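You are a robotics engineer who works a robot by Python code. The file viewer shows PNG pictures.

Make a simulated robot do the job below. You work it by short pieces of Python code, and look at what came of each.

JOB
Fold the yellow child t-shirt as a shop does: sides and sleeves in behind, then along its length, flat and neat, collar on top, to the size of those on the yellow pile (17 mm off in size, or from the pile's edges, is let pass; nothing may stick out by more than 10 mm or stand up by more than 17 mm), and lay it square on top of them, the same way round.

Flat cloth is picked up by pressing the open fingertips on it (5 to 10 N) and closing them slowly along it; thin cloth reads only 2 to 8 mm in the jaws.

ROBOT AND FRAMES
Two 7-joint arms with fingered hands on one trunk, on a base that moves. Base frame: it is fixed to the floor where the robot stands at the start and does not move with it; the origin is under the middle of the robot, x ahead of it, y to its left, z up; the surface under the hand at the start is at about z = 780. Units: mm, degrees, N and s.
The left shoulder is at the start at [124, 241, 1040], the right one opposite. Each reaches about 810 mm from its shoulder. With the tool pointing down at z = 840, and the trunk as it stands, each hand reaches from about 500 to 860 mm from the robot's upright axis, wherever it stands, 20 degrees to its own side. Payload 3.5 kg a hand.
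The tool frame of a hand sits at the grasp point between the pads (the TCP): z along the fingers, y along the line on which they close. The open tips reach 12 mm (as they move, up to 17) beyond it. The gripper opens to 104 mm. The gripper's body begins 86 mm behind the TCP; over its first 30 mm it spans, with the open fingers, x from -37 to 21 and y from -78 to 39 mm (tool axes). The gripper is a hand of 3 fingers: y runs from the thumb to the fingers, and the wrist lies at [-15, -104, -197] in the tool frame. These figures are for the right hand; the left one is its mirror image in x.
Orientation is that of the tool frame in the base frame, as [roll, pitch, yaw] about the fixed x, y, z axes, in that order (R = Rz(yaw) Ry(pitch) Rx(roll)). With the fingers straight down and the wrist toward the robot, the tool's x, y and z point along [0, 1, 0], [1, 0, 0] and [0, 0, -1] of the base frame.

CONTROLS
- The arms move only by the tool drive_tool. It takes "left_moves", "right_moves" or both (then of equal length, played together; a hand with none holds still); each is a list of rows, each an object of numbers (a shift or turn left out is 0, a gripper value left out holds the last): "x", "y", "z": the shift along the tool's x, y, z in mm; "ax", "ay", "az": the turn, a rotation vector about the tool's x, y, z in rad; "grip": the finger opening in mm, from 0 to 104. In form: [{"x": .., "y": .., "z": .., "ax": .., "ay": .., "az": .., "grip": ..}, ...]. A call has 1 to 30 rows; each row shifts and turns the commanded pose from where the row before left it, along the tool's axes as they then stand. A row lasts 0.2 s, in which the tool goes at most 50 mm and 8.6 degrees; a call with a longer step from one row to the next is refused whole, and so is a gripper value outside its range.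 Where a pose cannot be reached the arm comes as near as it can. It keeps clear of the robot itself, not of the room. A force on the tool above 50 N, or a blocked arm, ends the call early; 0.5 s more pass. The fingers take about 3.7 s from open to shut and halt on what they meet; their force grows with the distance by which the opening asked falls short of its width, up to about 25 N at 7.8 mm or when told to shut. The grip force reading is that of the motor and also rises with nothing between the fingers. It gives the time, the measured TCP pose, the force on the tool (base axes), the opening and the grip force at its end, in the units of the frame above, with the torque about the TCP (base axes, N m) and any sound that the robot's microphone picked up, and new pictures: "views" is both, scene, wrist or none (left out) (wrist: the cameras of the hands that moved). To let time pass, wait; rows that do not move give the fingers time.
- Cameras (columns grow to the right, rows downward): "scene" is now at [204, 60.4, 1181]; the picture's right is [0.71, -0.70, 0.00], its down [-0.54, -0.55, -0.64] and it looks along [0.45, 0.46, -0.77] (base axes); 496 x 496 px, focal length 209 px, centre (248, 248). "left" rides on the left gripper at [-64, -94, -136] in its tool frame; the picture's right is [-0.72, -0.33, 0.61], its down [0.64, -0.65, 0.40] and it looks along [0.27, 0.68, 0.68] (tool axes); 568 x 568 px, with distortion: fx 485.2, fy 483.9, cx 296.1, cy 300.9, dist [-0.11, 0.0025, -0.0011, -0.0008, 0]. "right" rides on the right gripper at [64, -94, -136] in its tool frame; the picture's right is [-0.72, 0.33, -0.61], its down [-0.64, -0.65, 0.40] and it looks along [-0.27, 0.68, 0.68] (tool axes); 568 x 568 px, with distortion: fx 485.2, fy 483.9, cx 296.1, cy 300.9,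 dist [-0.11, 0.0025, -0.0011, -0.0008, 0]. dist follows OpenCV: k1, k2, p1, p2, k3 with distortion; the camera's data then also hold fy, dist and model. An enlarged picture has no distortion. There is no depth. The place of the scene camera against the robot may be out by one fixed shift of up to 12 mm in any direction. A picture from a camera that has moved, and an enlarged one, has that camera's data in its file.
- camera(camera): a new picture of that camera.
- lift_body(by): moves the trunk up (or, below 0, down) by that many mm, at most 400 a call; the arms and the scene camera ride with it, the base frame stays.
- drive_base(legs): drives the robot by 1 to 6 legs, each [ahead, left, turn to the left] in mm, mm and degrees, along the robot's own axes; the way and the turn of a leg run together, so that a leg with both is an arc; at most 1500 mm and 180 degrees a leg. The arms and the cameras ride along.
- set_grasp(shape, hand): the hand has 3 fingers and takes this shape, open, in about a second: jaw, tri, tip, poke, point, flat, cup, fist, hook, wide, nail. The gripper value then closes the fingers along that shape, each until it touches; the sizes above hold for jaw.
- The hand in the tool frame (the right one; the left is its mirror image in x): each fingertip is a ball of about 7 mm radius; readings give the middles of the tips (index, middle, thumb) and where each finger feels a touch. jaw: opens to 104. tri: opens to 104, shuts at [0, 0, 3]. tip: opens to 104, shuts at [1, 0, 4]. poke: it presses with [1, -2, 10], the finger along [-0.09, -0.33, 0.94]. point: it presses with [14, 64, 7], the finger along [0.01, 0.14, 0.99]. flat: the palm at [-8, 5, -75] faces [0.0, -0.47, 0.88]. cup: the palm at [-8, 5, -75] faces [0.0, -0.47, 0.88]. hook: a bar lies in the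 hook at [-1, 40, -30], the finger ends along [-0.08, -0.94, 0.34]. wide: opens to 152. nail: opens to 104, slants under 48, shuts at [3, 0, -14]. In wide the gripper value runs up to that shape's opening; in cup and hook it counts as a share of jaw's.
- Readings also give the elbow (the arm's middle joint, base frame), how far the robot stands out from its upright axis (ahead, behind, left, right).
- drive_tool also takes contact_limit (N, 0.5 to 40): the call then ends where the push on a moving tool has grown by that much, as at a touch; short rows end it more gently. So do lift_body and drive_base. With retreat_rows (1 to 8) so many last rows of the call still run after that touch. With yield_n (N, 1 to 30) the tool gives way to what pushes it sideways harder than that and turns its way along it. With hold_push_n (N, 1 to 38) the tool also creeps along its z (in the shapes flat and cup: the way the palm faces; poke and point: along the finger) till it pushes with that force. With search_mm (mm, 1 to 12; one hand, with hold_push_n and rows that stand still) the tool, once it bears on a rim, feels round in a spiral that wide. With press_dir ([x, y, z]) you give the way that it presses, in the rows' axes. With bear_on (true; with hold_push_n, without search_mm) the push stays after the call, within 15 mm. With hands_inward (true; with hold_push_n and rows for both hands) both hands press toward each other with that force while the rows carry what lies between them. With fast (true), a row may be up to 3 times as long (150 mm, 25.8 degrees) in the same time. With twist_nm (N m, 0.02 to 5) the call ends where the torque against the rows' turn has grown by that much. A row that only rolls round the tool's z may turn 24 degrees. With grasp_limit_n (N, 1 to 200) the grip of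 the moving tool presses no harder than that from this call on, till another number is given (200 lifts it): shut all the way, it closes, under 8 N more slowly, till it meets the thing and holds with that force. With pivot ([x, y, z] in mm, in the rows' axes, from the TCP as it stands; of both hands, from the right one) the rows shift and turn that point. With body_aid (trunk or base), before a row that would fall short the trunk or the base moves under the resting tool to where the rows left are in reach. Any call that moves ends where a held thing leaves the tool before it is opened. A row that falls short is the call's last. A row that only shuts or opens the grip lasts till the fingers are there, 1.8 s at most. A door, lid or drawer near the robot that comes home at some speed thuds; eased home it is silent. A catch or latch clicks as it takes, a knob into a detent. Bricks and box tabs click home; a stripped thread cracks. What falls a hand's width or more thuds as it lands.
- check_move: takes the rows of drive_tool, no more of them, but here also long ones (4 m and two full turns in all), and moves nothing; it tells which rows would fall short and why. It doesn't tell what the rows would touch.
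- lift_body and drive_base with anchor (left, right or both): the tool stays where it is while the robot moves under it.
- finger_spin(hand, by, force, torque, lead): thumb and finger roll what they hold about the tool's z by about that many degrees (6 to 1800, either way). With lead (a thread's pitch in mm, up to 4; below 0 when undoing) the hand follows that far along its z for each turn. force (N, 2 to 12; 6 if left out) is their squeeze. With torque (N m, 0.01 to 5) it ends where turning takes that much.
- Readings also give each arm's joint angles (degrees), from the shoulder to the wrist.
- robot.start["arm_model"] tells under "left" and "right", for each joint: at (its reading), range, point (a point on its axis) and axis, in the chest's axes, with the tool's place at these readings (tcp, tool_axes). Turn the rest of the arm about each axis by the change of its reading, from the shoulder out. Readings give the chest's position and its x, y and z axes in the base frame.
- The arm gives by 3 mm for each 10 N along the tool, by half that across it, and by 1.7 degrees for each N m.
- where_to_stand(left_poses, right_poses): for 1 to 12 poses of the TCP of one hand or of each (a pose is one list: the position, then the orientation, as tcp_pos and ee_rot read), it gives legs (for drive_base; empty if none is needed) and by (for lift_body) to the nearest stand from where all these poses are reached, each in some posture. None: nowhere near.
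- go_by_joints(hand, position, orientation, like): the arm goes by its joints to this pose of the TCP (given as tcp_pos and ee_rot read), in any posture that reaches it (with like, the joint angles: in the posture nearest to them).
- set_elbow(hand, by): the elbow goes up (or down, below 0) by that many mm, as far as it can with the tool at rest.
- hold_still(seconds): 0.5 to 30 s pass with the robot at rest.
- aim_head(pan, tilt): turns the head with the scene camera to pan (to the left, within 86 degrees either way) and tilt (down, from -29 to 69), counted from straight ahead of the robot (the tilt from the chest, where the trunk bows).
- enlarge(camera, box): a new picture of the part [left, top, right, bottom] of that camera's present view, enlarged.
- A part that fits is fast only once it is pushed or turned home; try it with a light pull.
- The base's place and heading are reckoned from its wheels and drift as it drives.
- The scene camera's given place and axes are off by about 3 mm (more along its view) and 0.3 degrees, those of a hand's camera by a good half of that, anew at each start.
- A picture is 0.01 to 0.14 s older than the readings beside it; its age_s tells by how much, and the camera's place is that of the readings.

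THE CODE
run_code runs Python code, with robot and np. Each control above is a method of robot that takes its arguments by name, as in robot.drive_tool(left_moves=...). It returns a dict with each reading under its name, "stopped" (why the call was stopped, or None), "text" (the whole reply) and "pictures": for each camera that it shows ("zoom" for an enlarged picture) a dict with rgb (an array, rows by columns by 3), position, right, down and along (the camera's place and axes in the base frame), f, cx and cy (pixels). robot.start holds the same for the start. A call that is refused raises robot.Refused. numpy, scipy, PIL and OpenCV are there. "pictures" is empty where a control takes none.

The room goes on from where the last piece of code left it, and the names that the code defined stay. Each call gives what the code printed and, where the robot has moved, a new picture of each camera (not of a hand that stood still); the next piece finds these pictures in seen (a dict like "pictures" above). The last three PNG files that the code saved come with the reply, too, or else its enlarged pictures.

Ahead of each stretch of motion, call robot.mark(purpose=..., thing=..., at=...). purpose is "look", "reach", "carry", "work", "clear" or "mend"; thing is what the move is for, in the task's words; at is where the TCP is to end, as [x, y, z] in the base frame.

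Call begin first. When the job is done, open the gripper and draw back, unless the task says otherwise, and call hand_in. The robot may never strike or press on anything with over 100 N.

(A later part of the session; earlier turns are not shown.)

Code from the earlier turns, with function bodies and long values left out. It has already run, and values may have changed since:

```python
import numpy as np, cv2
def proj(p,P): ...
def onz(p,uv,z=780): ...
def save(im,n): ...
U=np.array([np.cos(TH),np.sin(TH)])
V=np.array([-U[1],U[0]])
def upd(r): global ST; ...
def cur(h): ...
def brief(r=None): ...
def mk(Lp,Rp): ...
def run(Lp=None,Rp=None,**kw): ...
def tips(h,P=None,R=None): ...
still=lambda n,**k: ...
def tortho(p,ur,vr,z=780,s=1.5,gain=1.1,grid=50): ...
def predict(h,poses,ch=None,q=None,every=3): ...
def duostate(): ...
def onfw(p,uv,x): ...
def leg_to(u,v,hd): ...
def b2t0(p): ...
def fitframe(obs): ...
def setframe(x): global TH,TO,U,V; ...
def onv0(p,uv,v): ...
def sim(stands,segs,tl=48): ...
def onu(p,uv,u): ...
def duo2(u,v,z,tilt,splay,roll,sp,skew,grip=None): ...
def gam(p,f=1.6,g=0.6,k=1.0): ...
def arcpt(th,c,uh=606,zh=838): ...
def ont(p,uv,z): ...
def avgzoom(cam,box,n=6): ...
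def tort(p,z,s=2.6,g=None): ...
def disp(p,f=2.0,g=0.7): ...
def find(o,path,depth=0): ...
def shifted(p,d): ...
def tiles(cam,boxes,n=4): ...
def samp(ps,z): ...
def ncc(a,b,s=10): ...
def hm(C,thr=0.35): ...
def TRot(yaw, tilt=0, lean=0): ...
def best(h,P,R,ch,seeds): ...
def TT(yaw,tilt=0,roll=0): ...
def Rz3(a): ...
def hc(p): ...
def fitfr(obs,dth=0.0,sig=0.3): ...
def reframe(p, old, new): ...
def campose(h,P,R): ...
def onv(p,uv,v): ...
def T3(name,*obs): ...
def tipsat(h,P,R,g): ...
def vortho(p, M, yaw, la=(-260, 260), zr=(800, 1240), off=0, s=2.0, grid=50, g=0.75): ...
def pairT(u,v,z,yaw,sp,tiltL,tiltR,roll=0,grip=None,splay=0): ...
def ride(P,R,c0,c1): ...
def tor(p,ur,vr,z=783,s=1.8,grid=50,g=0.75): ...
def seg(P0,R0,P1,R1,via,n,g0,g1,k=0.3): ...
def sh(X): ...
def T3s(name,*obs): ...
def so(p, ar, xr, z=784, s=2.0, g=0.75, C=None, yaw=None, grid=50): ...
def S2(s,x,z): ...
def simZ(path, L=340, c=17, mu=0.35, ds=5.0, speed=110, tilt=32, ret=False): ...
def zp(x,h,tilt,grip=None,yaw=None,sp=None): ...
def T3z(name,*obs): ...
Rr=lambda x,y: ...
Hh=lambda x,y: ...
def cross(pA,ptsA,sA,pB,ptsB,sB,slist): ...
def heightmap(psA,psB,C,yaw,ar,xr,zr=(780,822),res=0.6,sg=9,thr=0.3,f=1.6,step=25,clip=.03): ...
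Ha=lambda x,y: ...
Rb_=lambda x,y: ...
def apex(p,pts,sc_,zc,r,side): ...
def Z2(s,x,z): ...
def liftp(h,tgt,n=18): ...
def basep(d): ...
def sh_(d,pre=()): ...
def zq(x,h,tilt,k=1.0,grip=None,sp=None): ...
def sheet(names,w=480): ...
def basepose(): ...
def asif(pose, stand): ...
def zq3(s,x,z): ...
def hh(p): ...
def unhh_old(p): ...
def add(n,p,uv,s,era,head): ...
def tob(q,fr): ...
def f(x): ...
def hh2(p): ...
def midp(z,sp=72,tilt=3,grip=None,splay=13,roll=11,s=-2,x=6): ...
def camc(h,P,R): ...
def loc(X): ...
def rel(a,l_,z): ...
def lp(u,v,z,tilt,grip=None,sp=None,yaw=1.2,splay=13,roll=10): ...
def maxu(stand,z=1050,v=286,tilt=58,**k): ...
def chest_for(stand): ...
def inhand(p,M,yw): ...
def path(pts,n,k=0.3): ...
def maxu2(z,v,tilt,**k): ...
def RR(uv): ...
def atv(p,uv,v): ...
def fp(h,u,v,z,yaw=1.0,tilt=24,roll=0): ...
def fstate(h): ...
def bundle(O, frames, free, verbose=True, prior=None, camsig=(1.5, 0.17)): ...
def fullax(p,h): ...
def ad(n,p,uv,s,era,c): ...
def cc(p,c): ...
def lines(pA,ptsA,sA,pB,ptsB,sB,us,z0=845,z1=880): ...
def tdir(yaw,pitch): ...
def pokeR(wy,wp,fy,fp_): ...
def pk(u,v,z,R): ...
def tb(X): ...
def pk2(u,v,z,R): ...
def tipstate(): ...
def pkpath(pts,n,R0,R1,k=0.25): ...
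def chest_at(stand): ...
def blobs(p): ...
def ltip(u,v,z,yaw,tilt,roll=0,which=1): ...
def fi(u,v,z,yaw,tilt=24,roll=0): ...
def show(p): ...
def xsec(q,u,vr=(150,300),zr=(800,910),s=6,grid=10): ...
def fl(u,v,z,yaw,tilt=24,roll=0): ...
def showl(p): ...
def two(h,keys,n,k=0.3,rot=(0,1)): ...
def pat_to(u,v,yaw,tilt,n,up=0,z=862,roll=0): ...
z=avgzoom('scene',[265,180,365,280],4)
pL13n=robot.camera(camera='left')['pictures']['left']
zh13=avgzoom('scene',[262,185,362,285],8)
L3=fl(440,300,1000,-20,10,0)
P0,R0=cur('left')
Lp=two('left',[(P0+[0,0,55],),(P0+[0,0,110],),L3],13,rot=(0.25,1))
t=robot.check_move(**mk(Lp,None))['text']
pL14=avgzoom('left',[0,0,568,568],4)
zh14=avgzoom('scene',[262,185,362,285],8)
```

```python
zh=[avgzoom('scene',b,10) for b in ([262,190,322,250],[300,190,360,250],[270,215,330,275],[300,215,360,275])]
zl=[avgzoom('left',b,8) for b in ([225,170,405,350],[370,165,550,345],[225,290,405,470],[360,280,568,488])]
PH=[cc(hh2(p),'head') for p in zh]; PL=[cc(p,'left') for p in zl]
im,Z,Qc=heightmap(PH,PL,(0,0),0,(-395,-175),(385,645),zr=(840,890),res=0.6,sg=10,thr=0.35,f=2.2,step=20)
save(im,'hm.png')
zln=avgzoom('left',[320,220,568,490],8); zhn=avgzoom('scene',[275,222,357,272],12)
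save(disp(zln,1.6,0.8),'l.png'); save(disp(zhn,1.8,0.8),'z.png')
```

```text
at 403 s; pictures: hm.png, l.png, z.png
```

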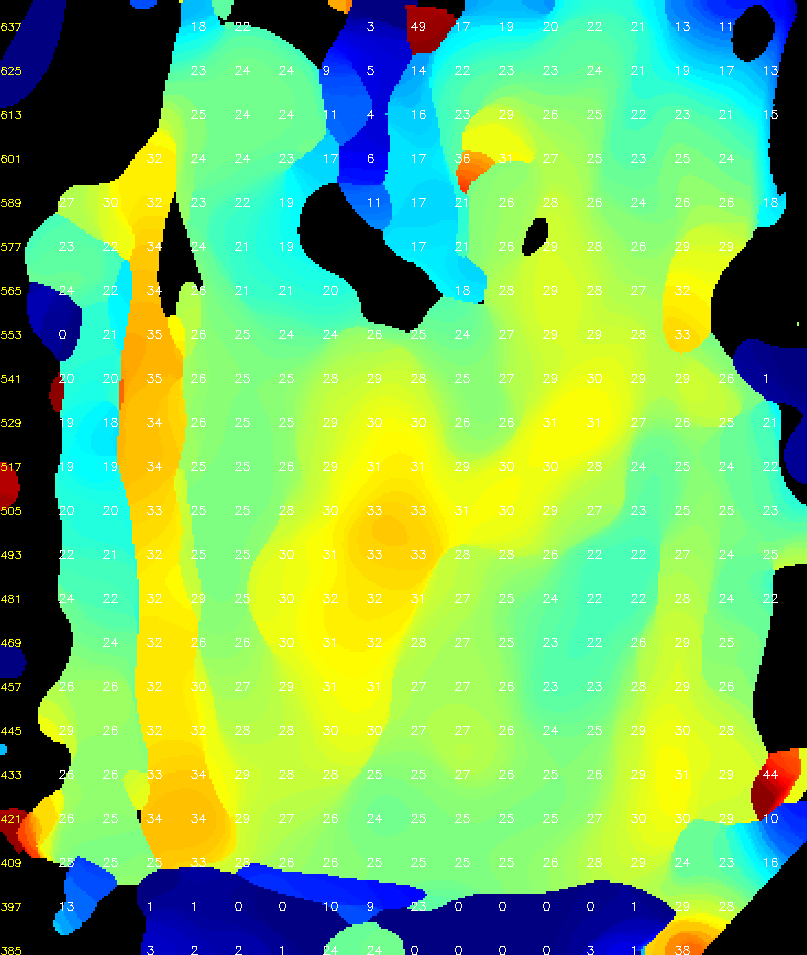

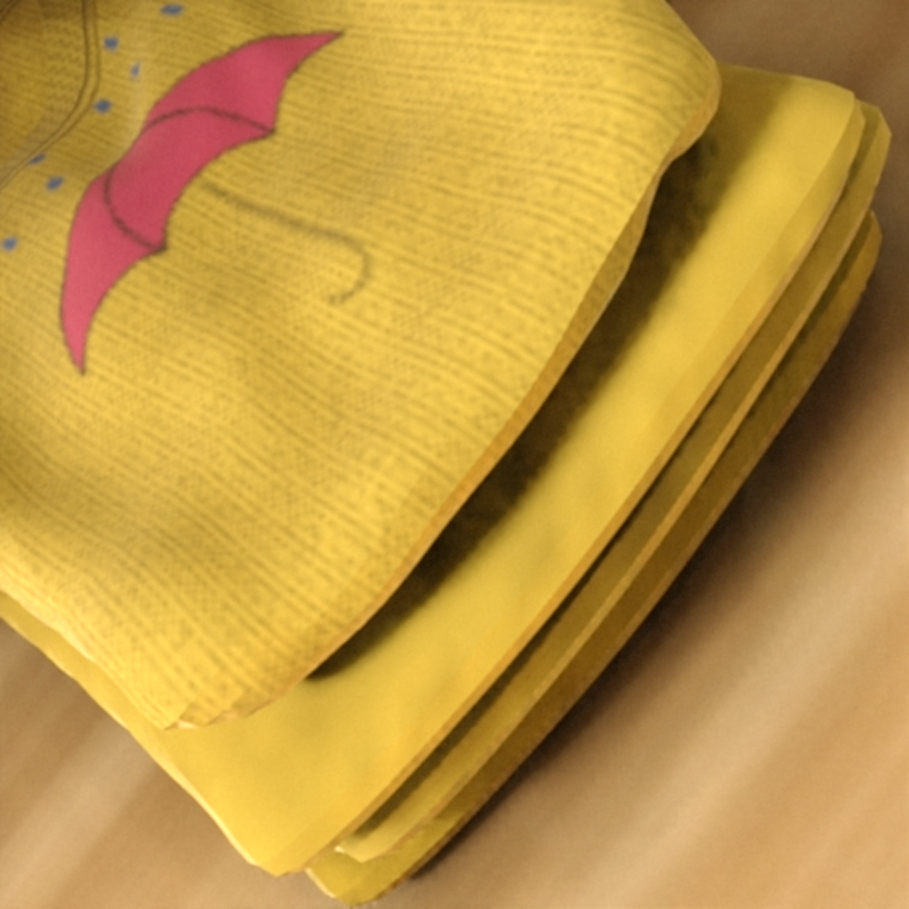

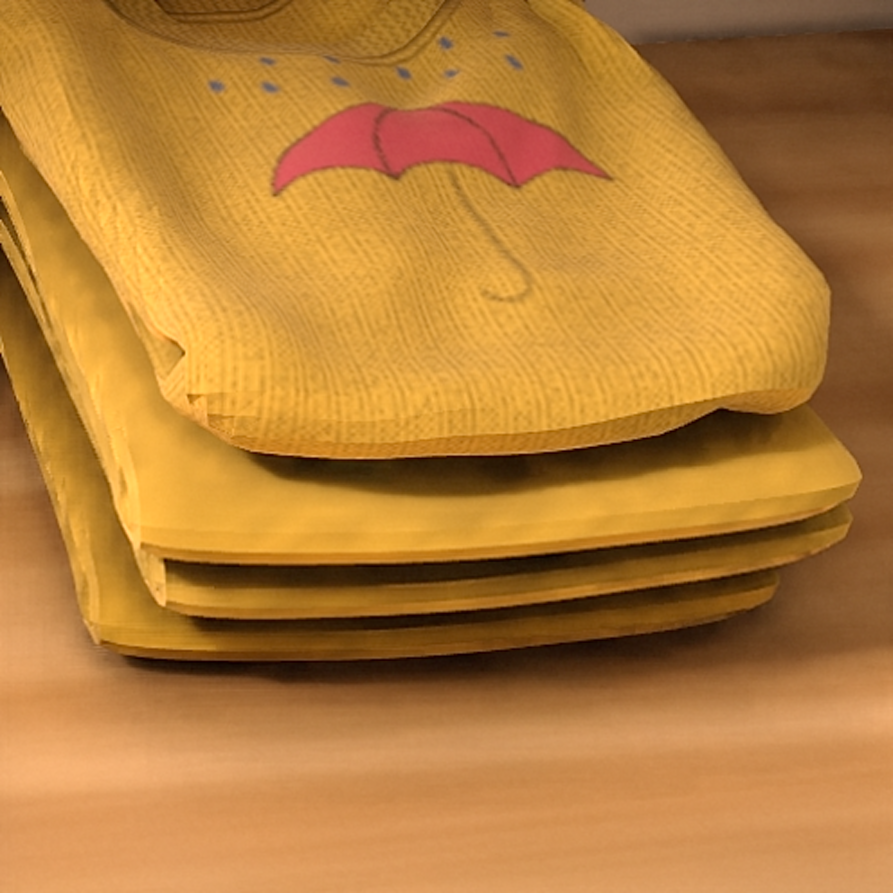

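```python
a=cc(zln,'left'); h_=cc(hh2(zhn),'head')
def curvest(p1,pts1,s1,p2,pts2,s2):
    c=np.array(pts2,float)/s2; t=np.linspace(0,len(c)-1,400); C=np.stack([np.interp(t,range(len(c)),c[:,i]) for i in (0,1)],1); out=[]
    for uv in pts1:
        zs=np.arange(780,890,0.25); X=np.array([onz(p1,np.array(uv)/s1,z) for z in zs]); Q=proj(p2,X)
        d=np.linalg.norm(Q[:,None]-C[None],axis=2).min(1); i=np.nanargmin(d); out.append(tb(X[i]).astype(int).tolist()+[round(float(d[i]),1)])
    return out
print('crease',curvest(a,[(330,640),(400,570),(470,470),(560,345),(620,240)],1.6,h_,[(230,436),(300,439),(380,440),(450,435),(540,424),(620,412),(700,401),(760,395),(820,383)],1.8))
print('silh',curvest(a,[(260,705),(320,667),(380,608),(440,530),(520,428),(580,338),(625,272),(690,148)],1.6,h_,[(170,402),(235,447),(300,457),(380,459),(460,456),(540,452),(620,443),(665,433),(720,409),(770,413),(810,400)],1.8))
print('pile',curvest(a,[(330,845),(400,782),(480,698),(560,600),(640,490),(720,380),(800,250)],1.6,h_,[(142,545),(200,563),(300,565),(400,563),(500,557),(600,547),(700,535),(800,517),(855,498)],1.8))
T3('pile NL',(a,(250,860),1.6),(h_,(132,528),1.8)); T3('pile NR',(a,(853,93),1.6),(h_,(861,474),1.8))
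T3('packet NL',(a,(166,728),1.6),(h_,(188,393),1.8)); T3('kink',(a,(662,172),1.6),(h_,(720,409),1.8))
save(so(a,(-400,-170),(370,560),z=858,s=3.6,C=(0,0),yaw=0,grid=20),'o.png'); save(so(a,(-400,-170),(370,560),z=832,s=3.6,C=(0,0),yaw=0,grid=20),'o2.png')
```

```text
crease [[399, 330, 858, 0.1], [393, 314, 860, 0.1], [394, 294, 860, 0.1], [391, 270, 866, 0.0], [396, 248, 863, 0.1]]
silh [[408, 347, 850, 0.2], [403, 335, 850, 0.2], [400, 321, 850, 0.2], [402, 304, 847, 0.3], [402, 281, 846, 0.1], [405, 261, 844, 0.1], [402, 248, 848, 0.1], [405, 224, 850, 0.2]]
pile [[396, 360, 828, 0.2], [393, 343, 826, 0.3], [390, 323, 827, 0.1], [389, 301, 826, 0.2], [390, 277, 826, 0.2], [389, 253, 827, 0.2], [392, 225, 826, 0.1]]
pile NL [402.  370.5] 833.1 [1. 1.]
pile NR [393.4 200. ] 838.8 [0.1 0.1]
packet NL [408.8 359.4] 865.2 [0. 0.]
kink [409.7 228.5] 847.2 [0.6 0.6]
at 403 s; pictures: o.png, o2.png
```

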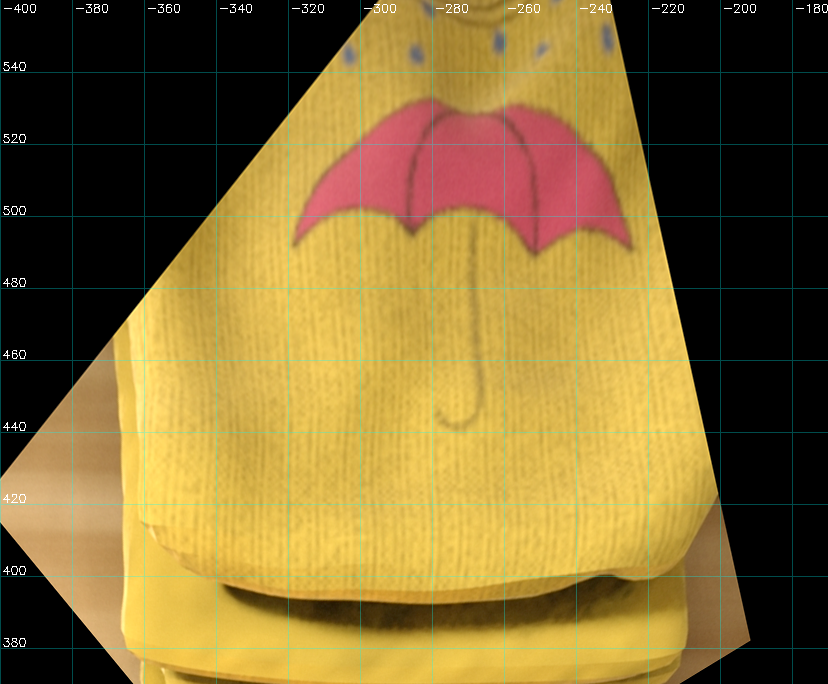

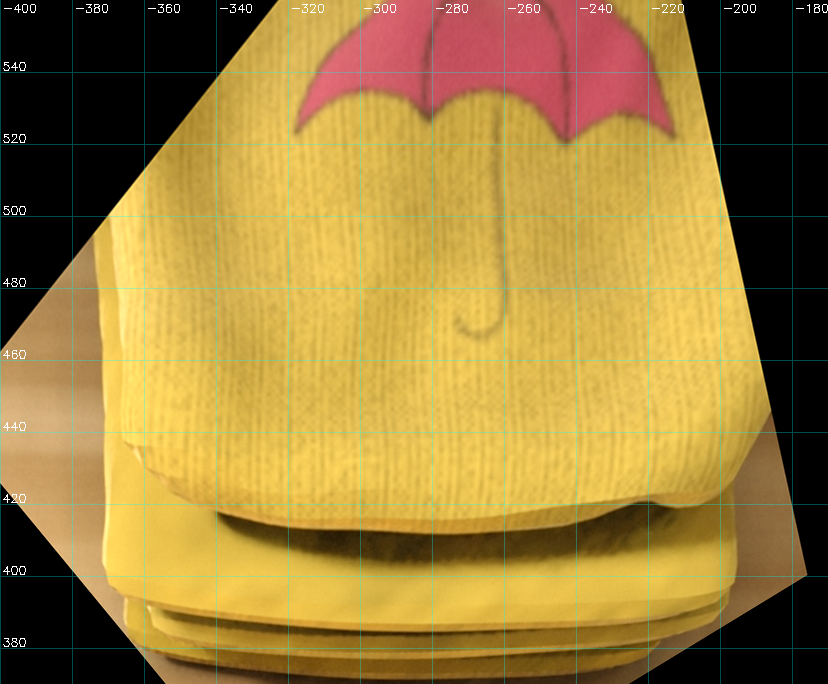

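```python
zr=avgzoom('right',[0,110,200,400],8); zl2=avgzoom('left',[230,165,400,365],10)
save(disp(zr,1.6,0.7),'r.png'); save(disp(zl2,1.6,0.7),'l.png')
zr2=avgzoom('right',[0,280,200,480],8); save(so(cc(zr2,'right'),(-260,-170),(460,640),z=858,s=4.5,C=(0,0),yaw=0,grid=10),'o.png'); print(tb(np.array(zr2['position'])))
```

```text
[ 373.  187. 1061.]
at 403 s; pictures: r.png, l.png, o.png
```

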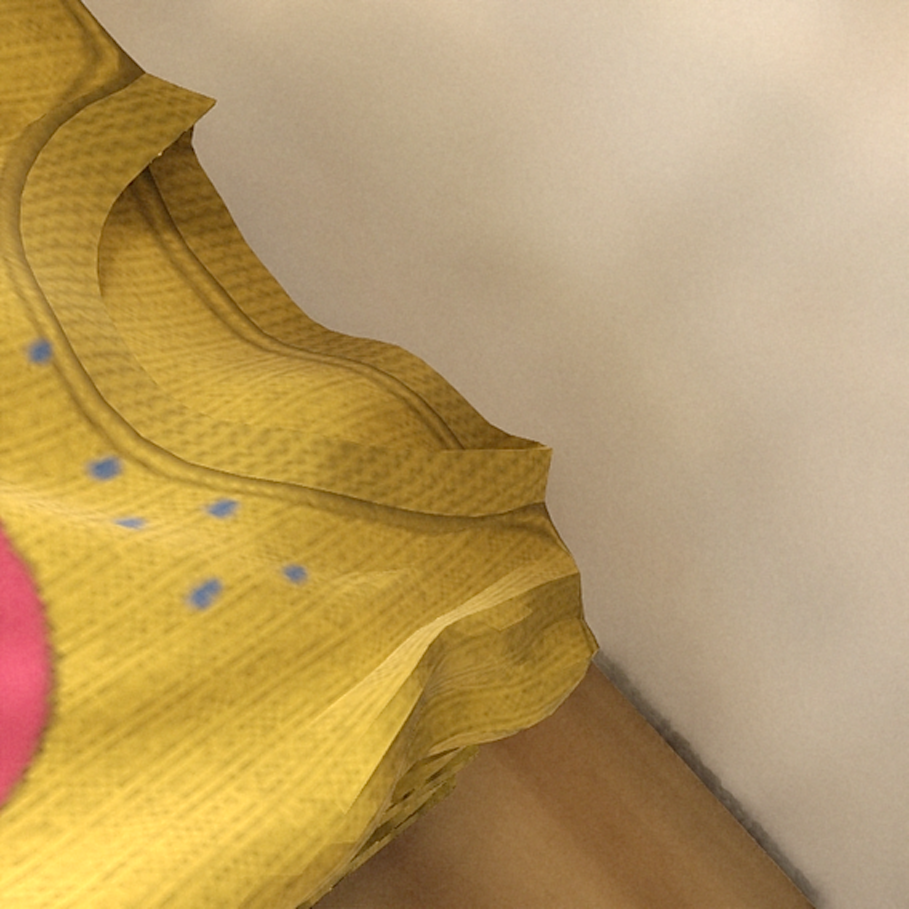

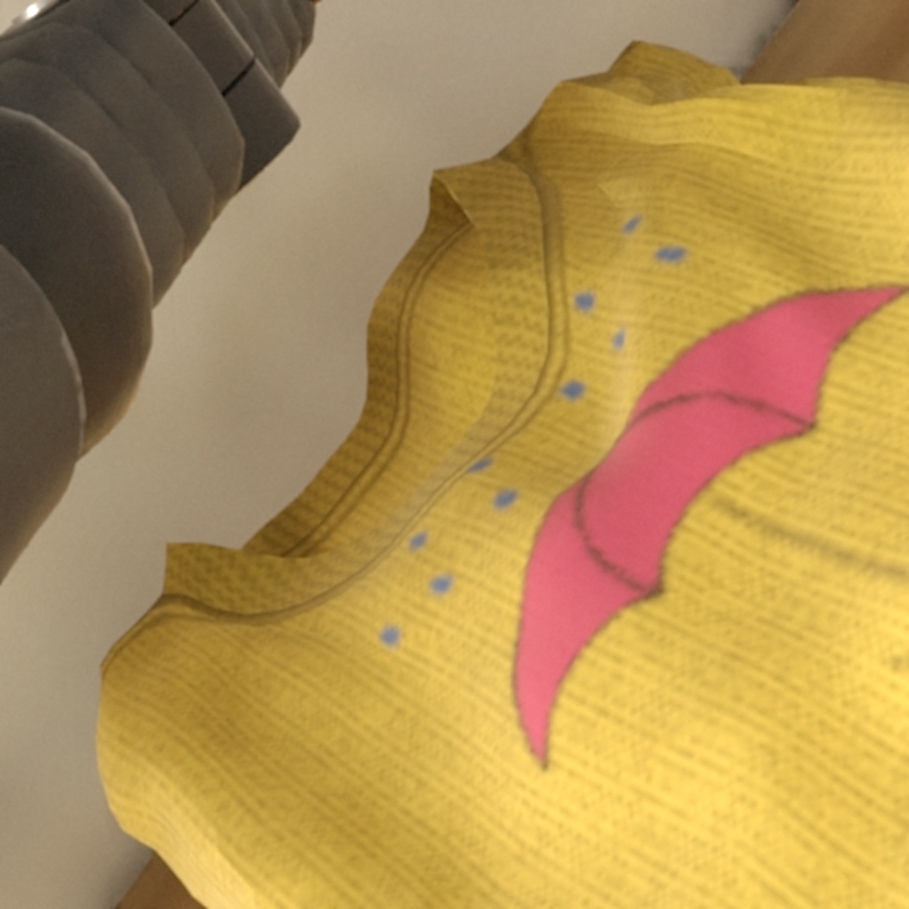

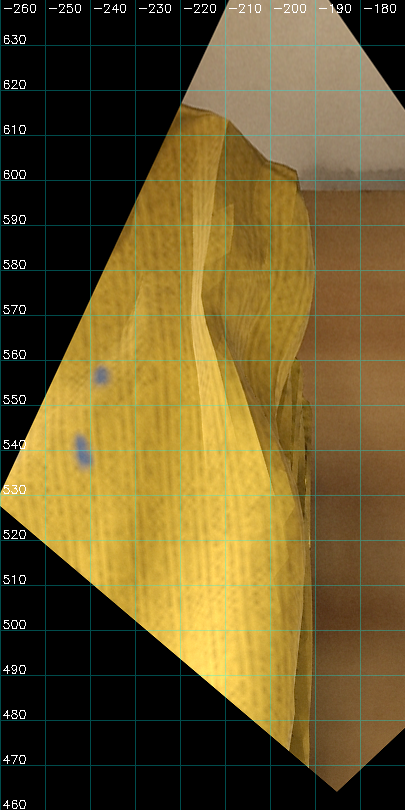

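```python
a=cc(zr,'right'); b=cc(zl2,'left')
T3('L tip',(a,(216,101),1.6),(b,(167,543),1.6)); T3('R tip',(a,(552,449),1.6),(b,(434,172),1.6)); T3('R seam',(a,(581,573),1.6),(b,(560,82),1.6)); T3('R corner',(a,(598,652),1.6),(b,(634,41),1.6))
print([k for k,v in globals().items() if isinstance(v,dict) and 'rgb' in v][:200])
```

```text
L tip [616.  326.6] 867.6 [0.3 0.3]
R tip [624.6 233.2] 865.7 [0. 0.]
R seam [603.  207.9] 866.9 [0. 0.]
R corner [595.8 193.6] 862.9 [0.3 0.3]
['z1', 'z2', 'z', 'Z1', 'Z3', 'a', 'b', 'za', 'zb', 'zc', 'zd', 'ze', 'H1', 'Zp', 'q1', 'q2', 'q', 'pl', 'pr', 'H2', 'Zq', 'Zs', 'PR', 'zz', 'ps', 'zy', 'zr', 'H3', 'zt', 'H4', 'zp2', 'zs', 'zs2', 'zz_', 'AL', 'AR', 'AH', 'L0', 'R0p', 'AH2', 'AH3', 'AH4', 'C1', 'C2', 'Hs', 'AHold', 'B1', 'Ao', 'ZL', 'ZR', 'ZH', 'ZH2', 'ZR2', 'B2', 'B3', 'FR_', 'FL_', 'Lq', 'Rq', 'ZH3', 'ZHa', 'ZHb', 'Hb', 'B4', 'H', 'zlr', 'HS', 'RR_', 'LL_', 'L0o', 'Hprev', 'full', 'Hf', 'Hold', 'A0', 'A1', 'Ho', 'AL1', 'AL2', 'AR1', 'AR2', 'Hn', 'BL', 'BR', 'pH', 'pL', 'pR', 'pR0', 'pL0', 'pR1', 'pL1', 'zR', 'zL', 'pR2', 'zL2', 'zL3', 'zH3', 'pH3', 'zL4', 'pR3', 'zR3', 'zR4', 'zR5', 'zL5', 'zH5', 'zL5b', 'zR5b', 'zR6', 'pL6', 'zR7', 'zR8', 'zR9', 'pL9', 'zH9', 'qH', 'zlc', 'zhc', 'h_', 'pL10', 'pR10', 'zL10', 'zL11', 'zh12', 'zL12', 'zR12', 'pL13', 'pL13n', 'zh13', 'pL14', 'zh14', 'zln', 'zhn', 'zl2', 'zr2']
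at 403 s; pictures: none, as the robot has not moved
```

```python
for tgt in [(490,190,1030,8,10,-3),(490,170,1020,2,10,-3),(500,175,1040,0,8,-3)]:
    RU=fi(*tgt); Rp=two('right',[RU],9)
    print(show(RU)); predict('right',Rp,every=4); print(robot.check_move(**mk(None,Rp))['text'].split('\n')[0][:200])
print(showl(cur('left')))
```

```text
([[490, 190, 1030], [503, 167, 1029], [444, 213, 1045]], 'wr', [267, 140, 1167], 'cam', [261, 222, 1116])
  right 3 [ 147.   25. -145.   68.  -38.   28.  170.] err 0 elb [ 45. 122.] 1184
  right 7 [ 154.   31. -145.   76.  -39.   33.  170.] err 39 elb [  9. 105.] 1203
  right 8 [ 155.   31. -145.   76.  -39.   34.  170.] err 42 elb [  6. 104.] 1204
right hand would fall short: row 6, 7, 8 (row 6: joint 3, 7 at its end (1 is at the shoulder); short by 15.0 mm and 1.0 degrees; another posture of the arm reaches the last pose; with body_aid the rob
([[490, 170, 1020], [501, 145, 1019], [447, 198, 1035]], 'wr', [264, 144, 1157], 'cam', [266, 226, 1106])
  right 3 [ 146.   25. -145.   66.  -38.   28.  170.] err 12 elb [ 47. 121.] 1179
  right 7 [ 152.   31. -145.   72.  -38.   34.  170.] err 68 elb [ 15. 102.] 1194
  right 8 [ 153.   31. -145.   72.  -38.   35.  170.] err 72 elb [ 13. 101.] 1195
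right hand would fall short: row 5, 6, 7, 8 (row 5: joint 3, 7 at its end (1 is at the shoulder); short by 17.0 mm and 2.0 degrees; another posture of the arm reaches the last pose; with body_aid the 
([[500, 175, 1040], [510, 150, 1039], [459, 204, 1056]], 'wr', [278, 157, 1185], 'cam', [281, 239, 1133])
  right 3 [ 146.   24. -145.   63.  -36.   31.  170.] err 14 elb [ 53. 130.] 1182
  right 7 [ 152.   26. -145.   64.  -35.   41.  170.] err 72 elb [ 30. 123.] 1201
  right 8 [ 152.   26. -145.   64.  -35.   42.  170.] err 77 elb [ 28. 122.] 1202
right hand would fall short: row 5, 6, 7, 8 (row 5: joint 3, 7 at its end (1 is at the shoulder); short by 18.0 mm and 2.0 degrees; another posture of the arm reaches the last pose; with body_aid the 
([[441, 300, 998], [459, 320, 996], [392, 288, 1015]], 'wr', [238, 405, 1135], 'cam', [213, 324, 1087], 'thenar', [299, 366, 1028])
at 403 s; pictures: scene
```

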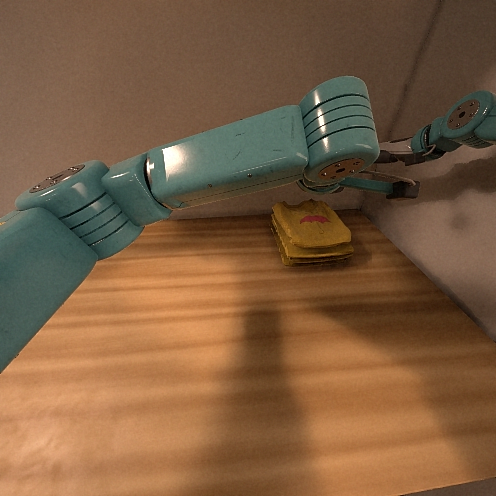

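```python
bp=basepose(); leg=leg_to(bp[0]-140,bp[1]+40,bp[2]); print(bp,leg)
robot.mark(purpose='clear',thing='yellow t-shirt',at=[float(x) for x in cur('right')[0]+np.r_[-140*U+40*V,0]])
r=upd(robot.drive_base(legs=[leg])); brief(r)
r=upd(robot.set_grasp(shape='jaw',hand='left')); r=upd(robot.set_grasp(shape='jaw',hand='right')); brief(r)
print([tb(x) for x in tips('left')],[tb(x) for x in tips('right')])
```

```text
[-215.8  558.8  -14.5] [-145.55864421842753, 3.5610522733100094, 8.881784197001252e-16]
t 404.7 stopped None chest [182.6, 202.8, 1030.9] base [69.4, 213.0, -4.4]
  left [674.7, 103.8, 958.1] [170.4, 0.0, 80.3] F [0.3, 0.2, 0.2] gap 0.0 gf 0.0 q [112.   4. -74.  89.  48. -95.  72.] elb [125. 713.] 1056.0
  right [855.4, -65.9, 955.2] [165.9, 2.6, 111.4] F [0.4, -0.3, -0.6] gap 0.0 gf 0.0 q [ 136.   21. -139.   49.  -30.   32.  157.] elb [-54. 178.] 1139.0
t 406.5 stopped None chest [182.0, 202.9, 1031.0] base [69.0, 213.0, -4.4]
  left [674.1, 103.9, 958.2] [170.4, 0.0, 80.3] F [0.2, 0.1, 0.4] gap 95.4 gf 0.0 q [112.   4. -74.  89.  48. -95.  72.] elb [124. 713.] 1056.0
  right [854.8, -65.8, 955.2] [165.9, 2.6, 111.4] F [0.3, -0.4, -0.7] gap 97.6 gf 0.1 q [ 136.   21. -139.   49.  -30.   32.  157.] elb [-54. 178.] 1139.0
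[array([274., 360., 965.]), array([281., 375., 964.]), array([166., 406., 948.])] [array([426., 204., 968.]), array([432., 187., 966.]), array([318., 187., 938.])]
at 407 s; pictures: scene, right, left
```

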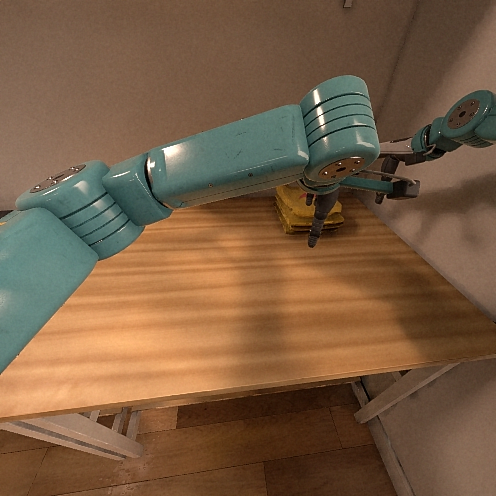

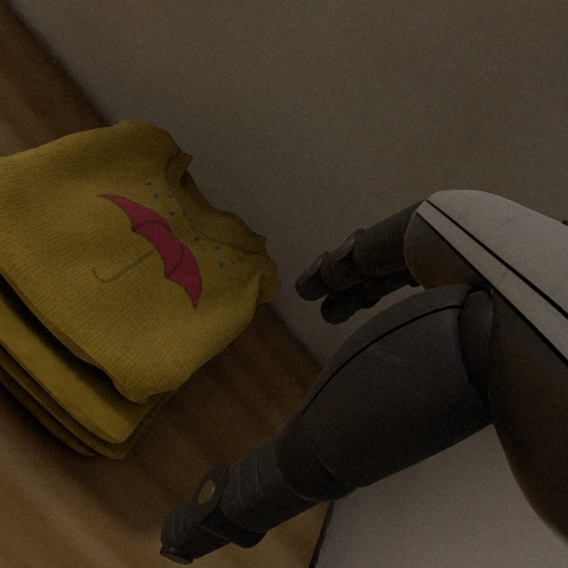

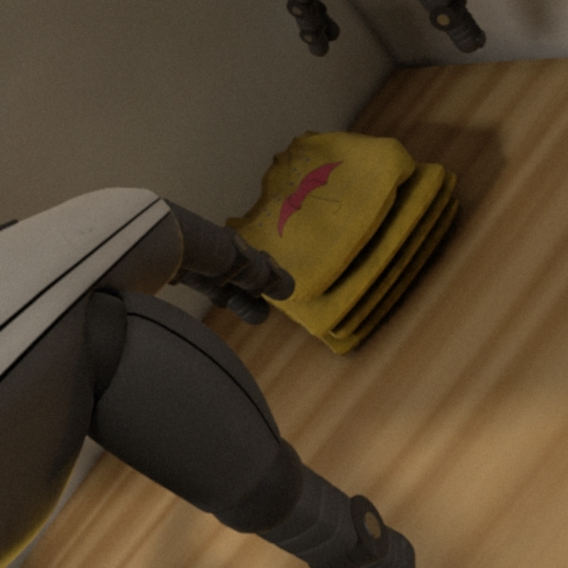

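```python
zf=avgzoom('right',[0,100,370,470],8); save(disp(zf,1.6,0.75),'r.png')
save(so(cc(zf,'right'),(-400,-170),(370,650),z=864,s=3.2,C=(0,0),yaw=0,grid=20),'o.png')
r=robot.camera(camera='scene'); print(r.get('text','')[:300])
```

```text
taken
at 411 s; pictures: r.png, o.png
```

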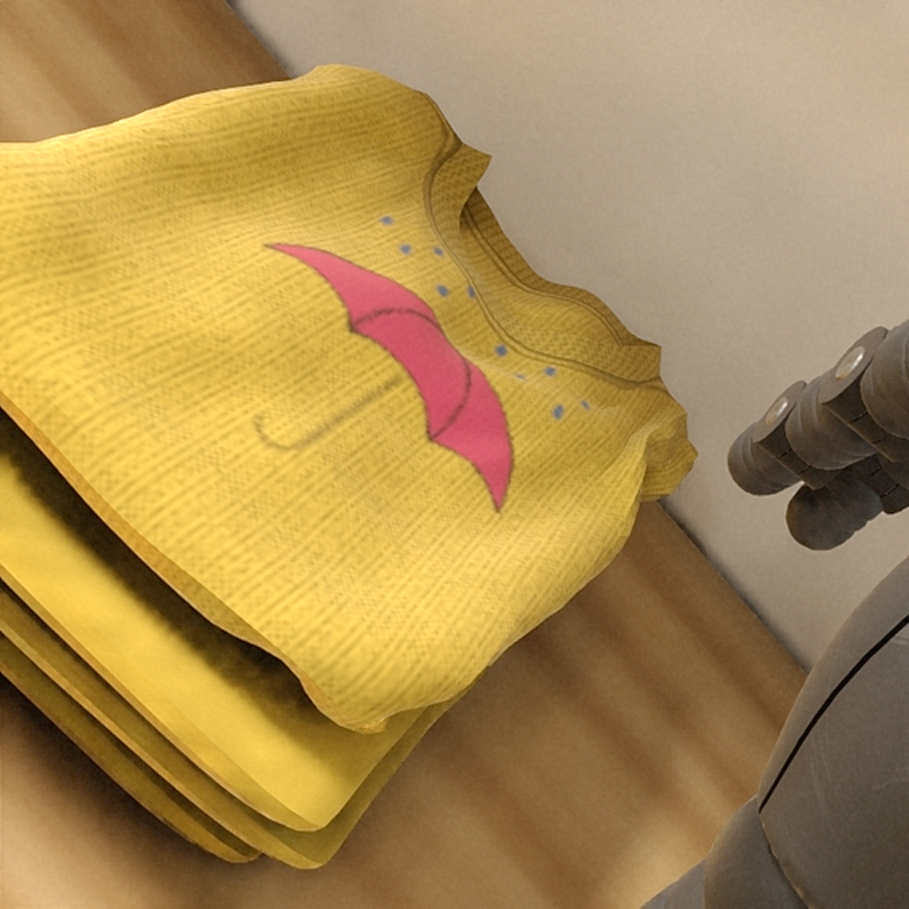

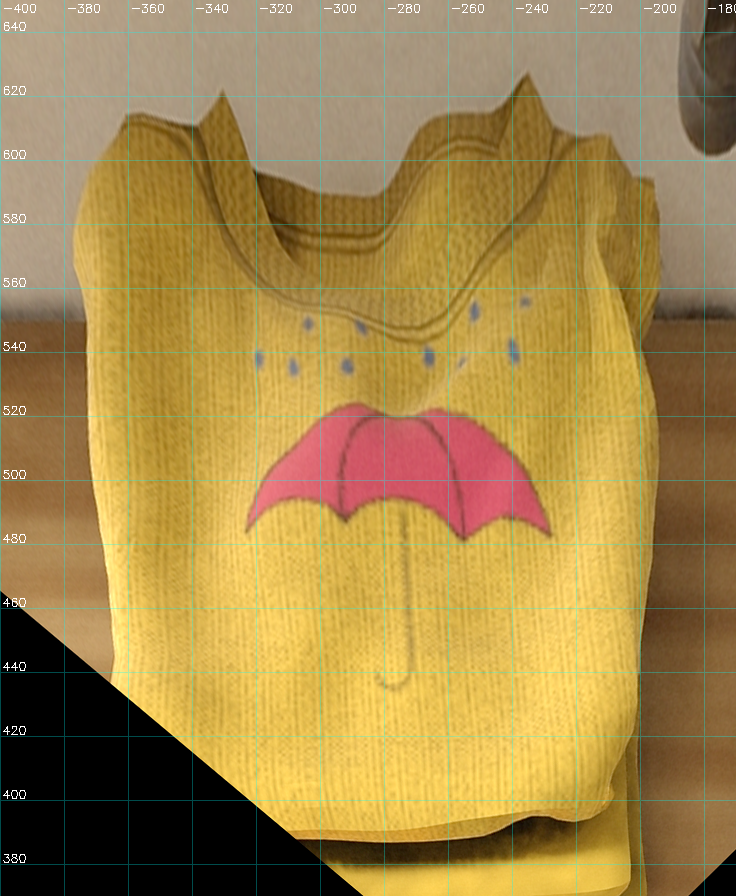

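Request:
hand_in()

```text
Handed in.
```

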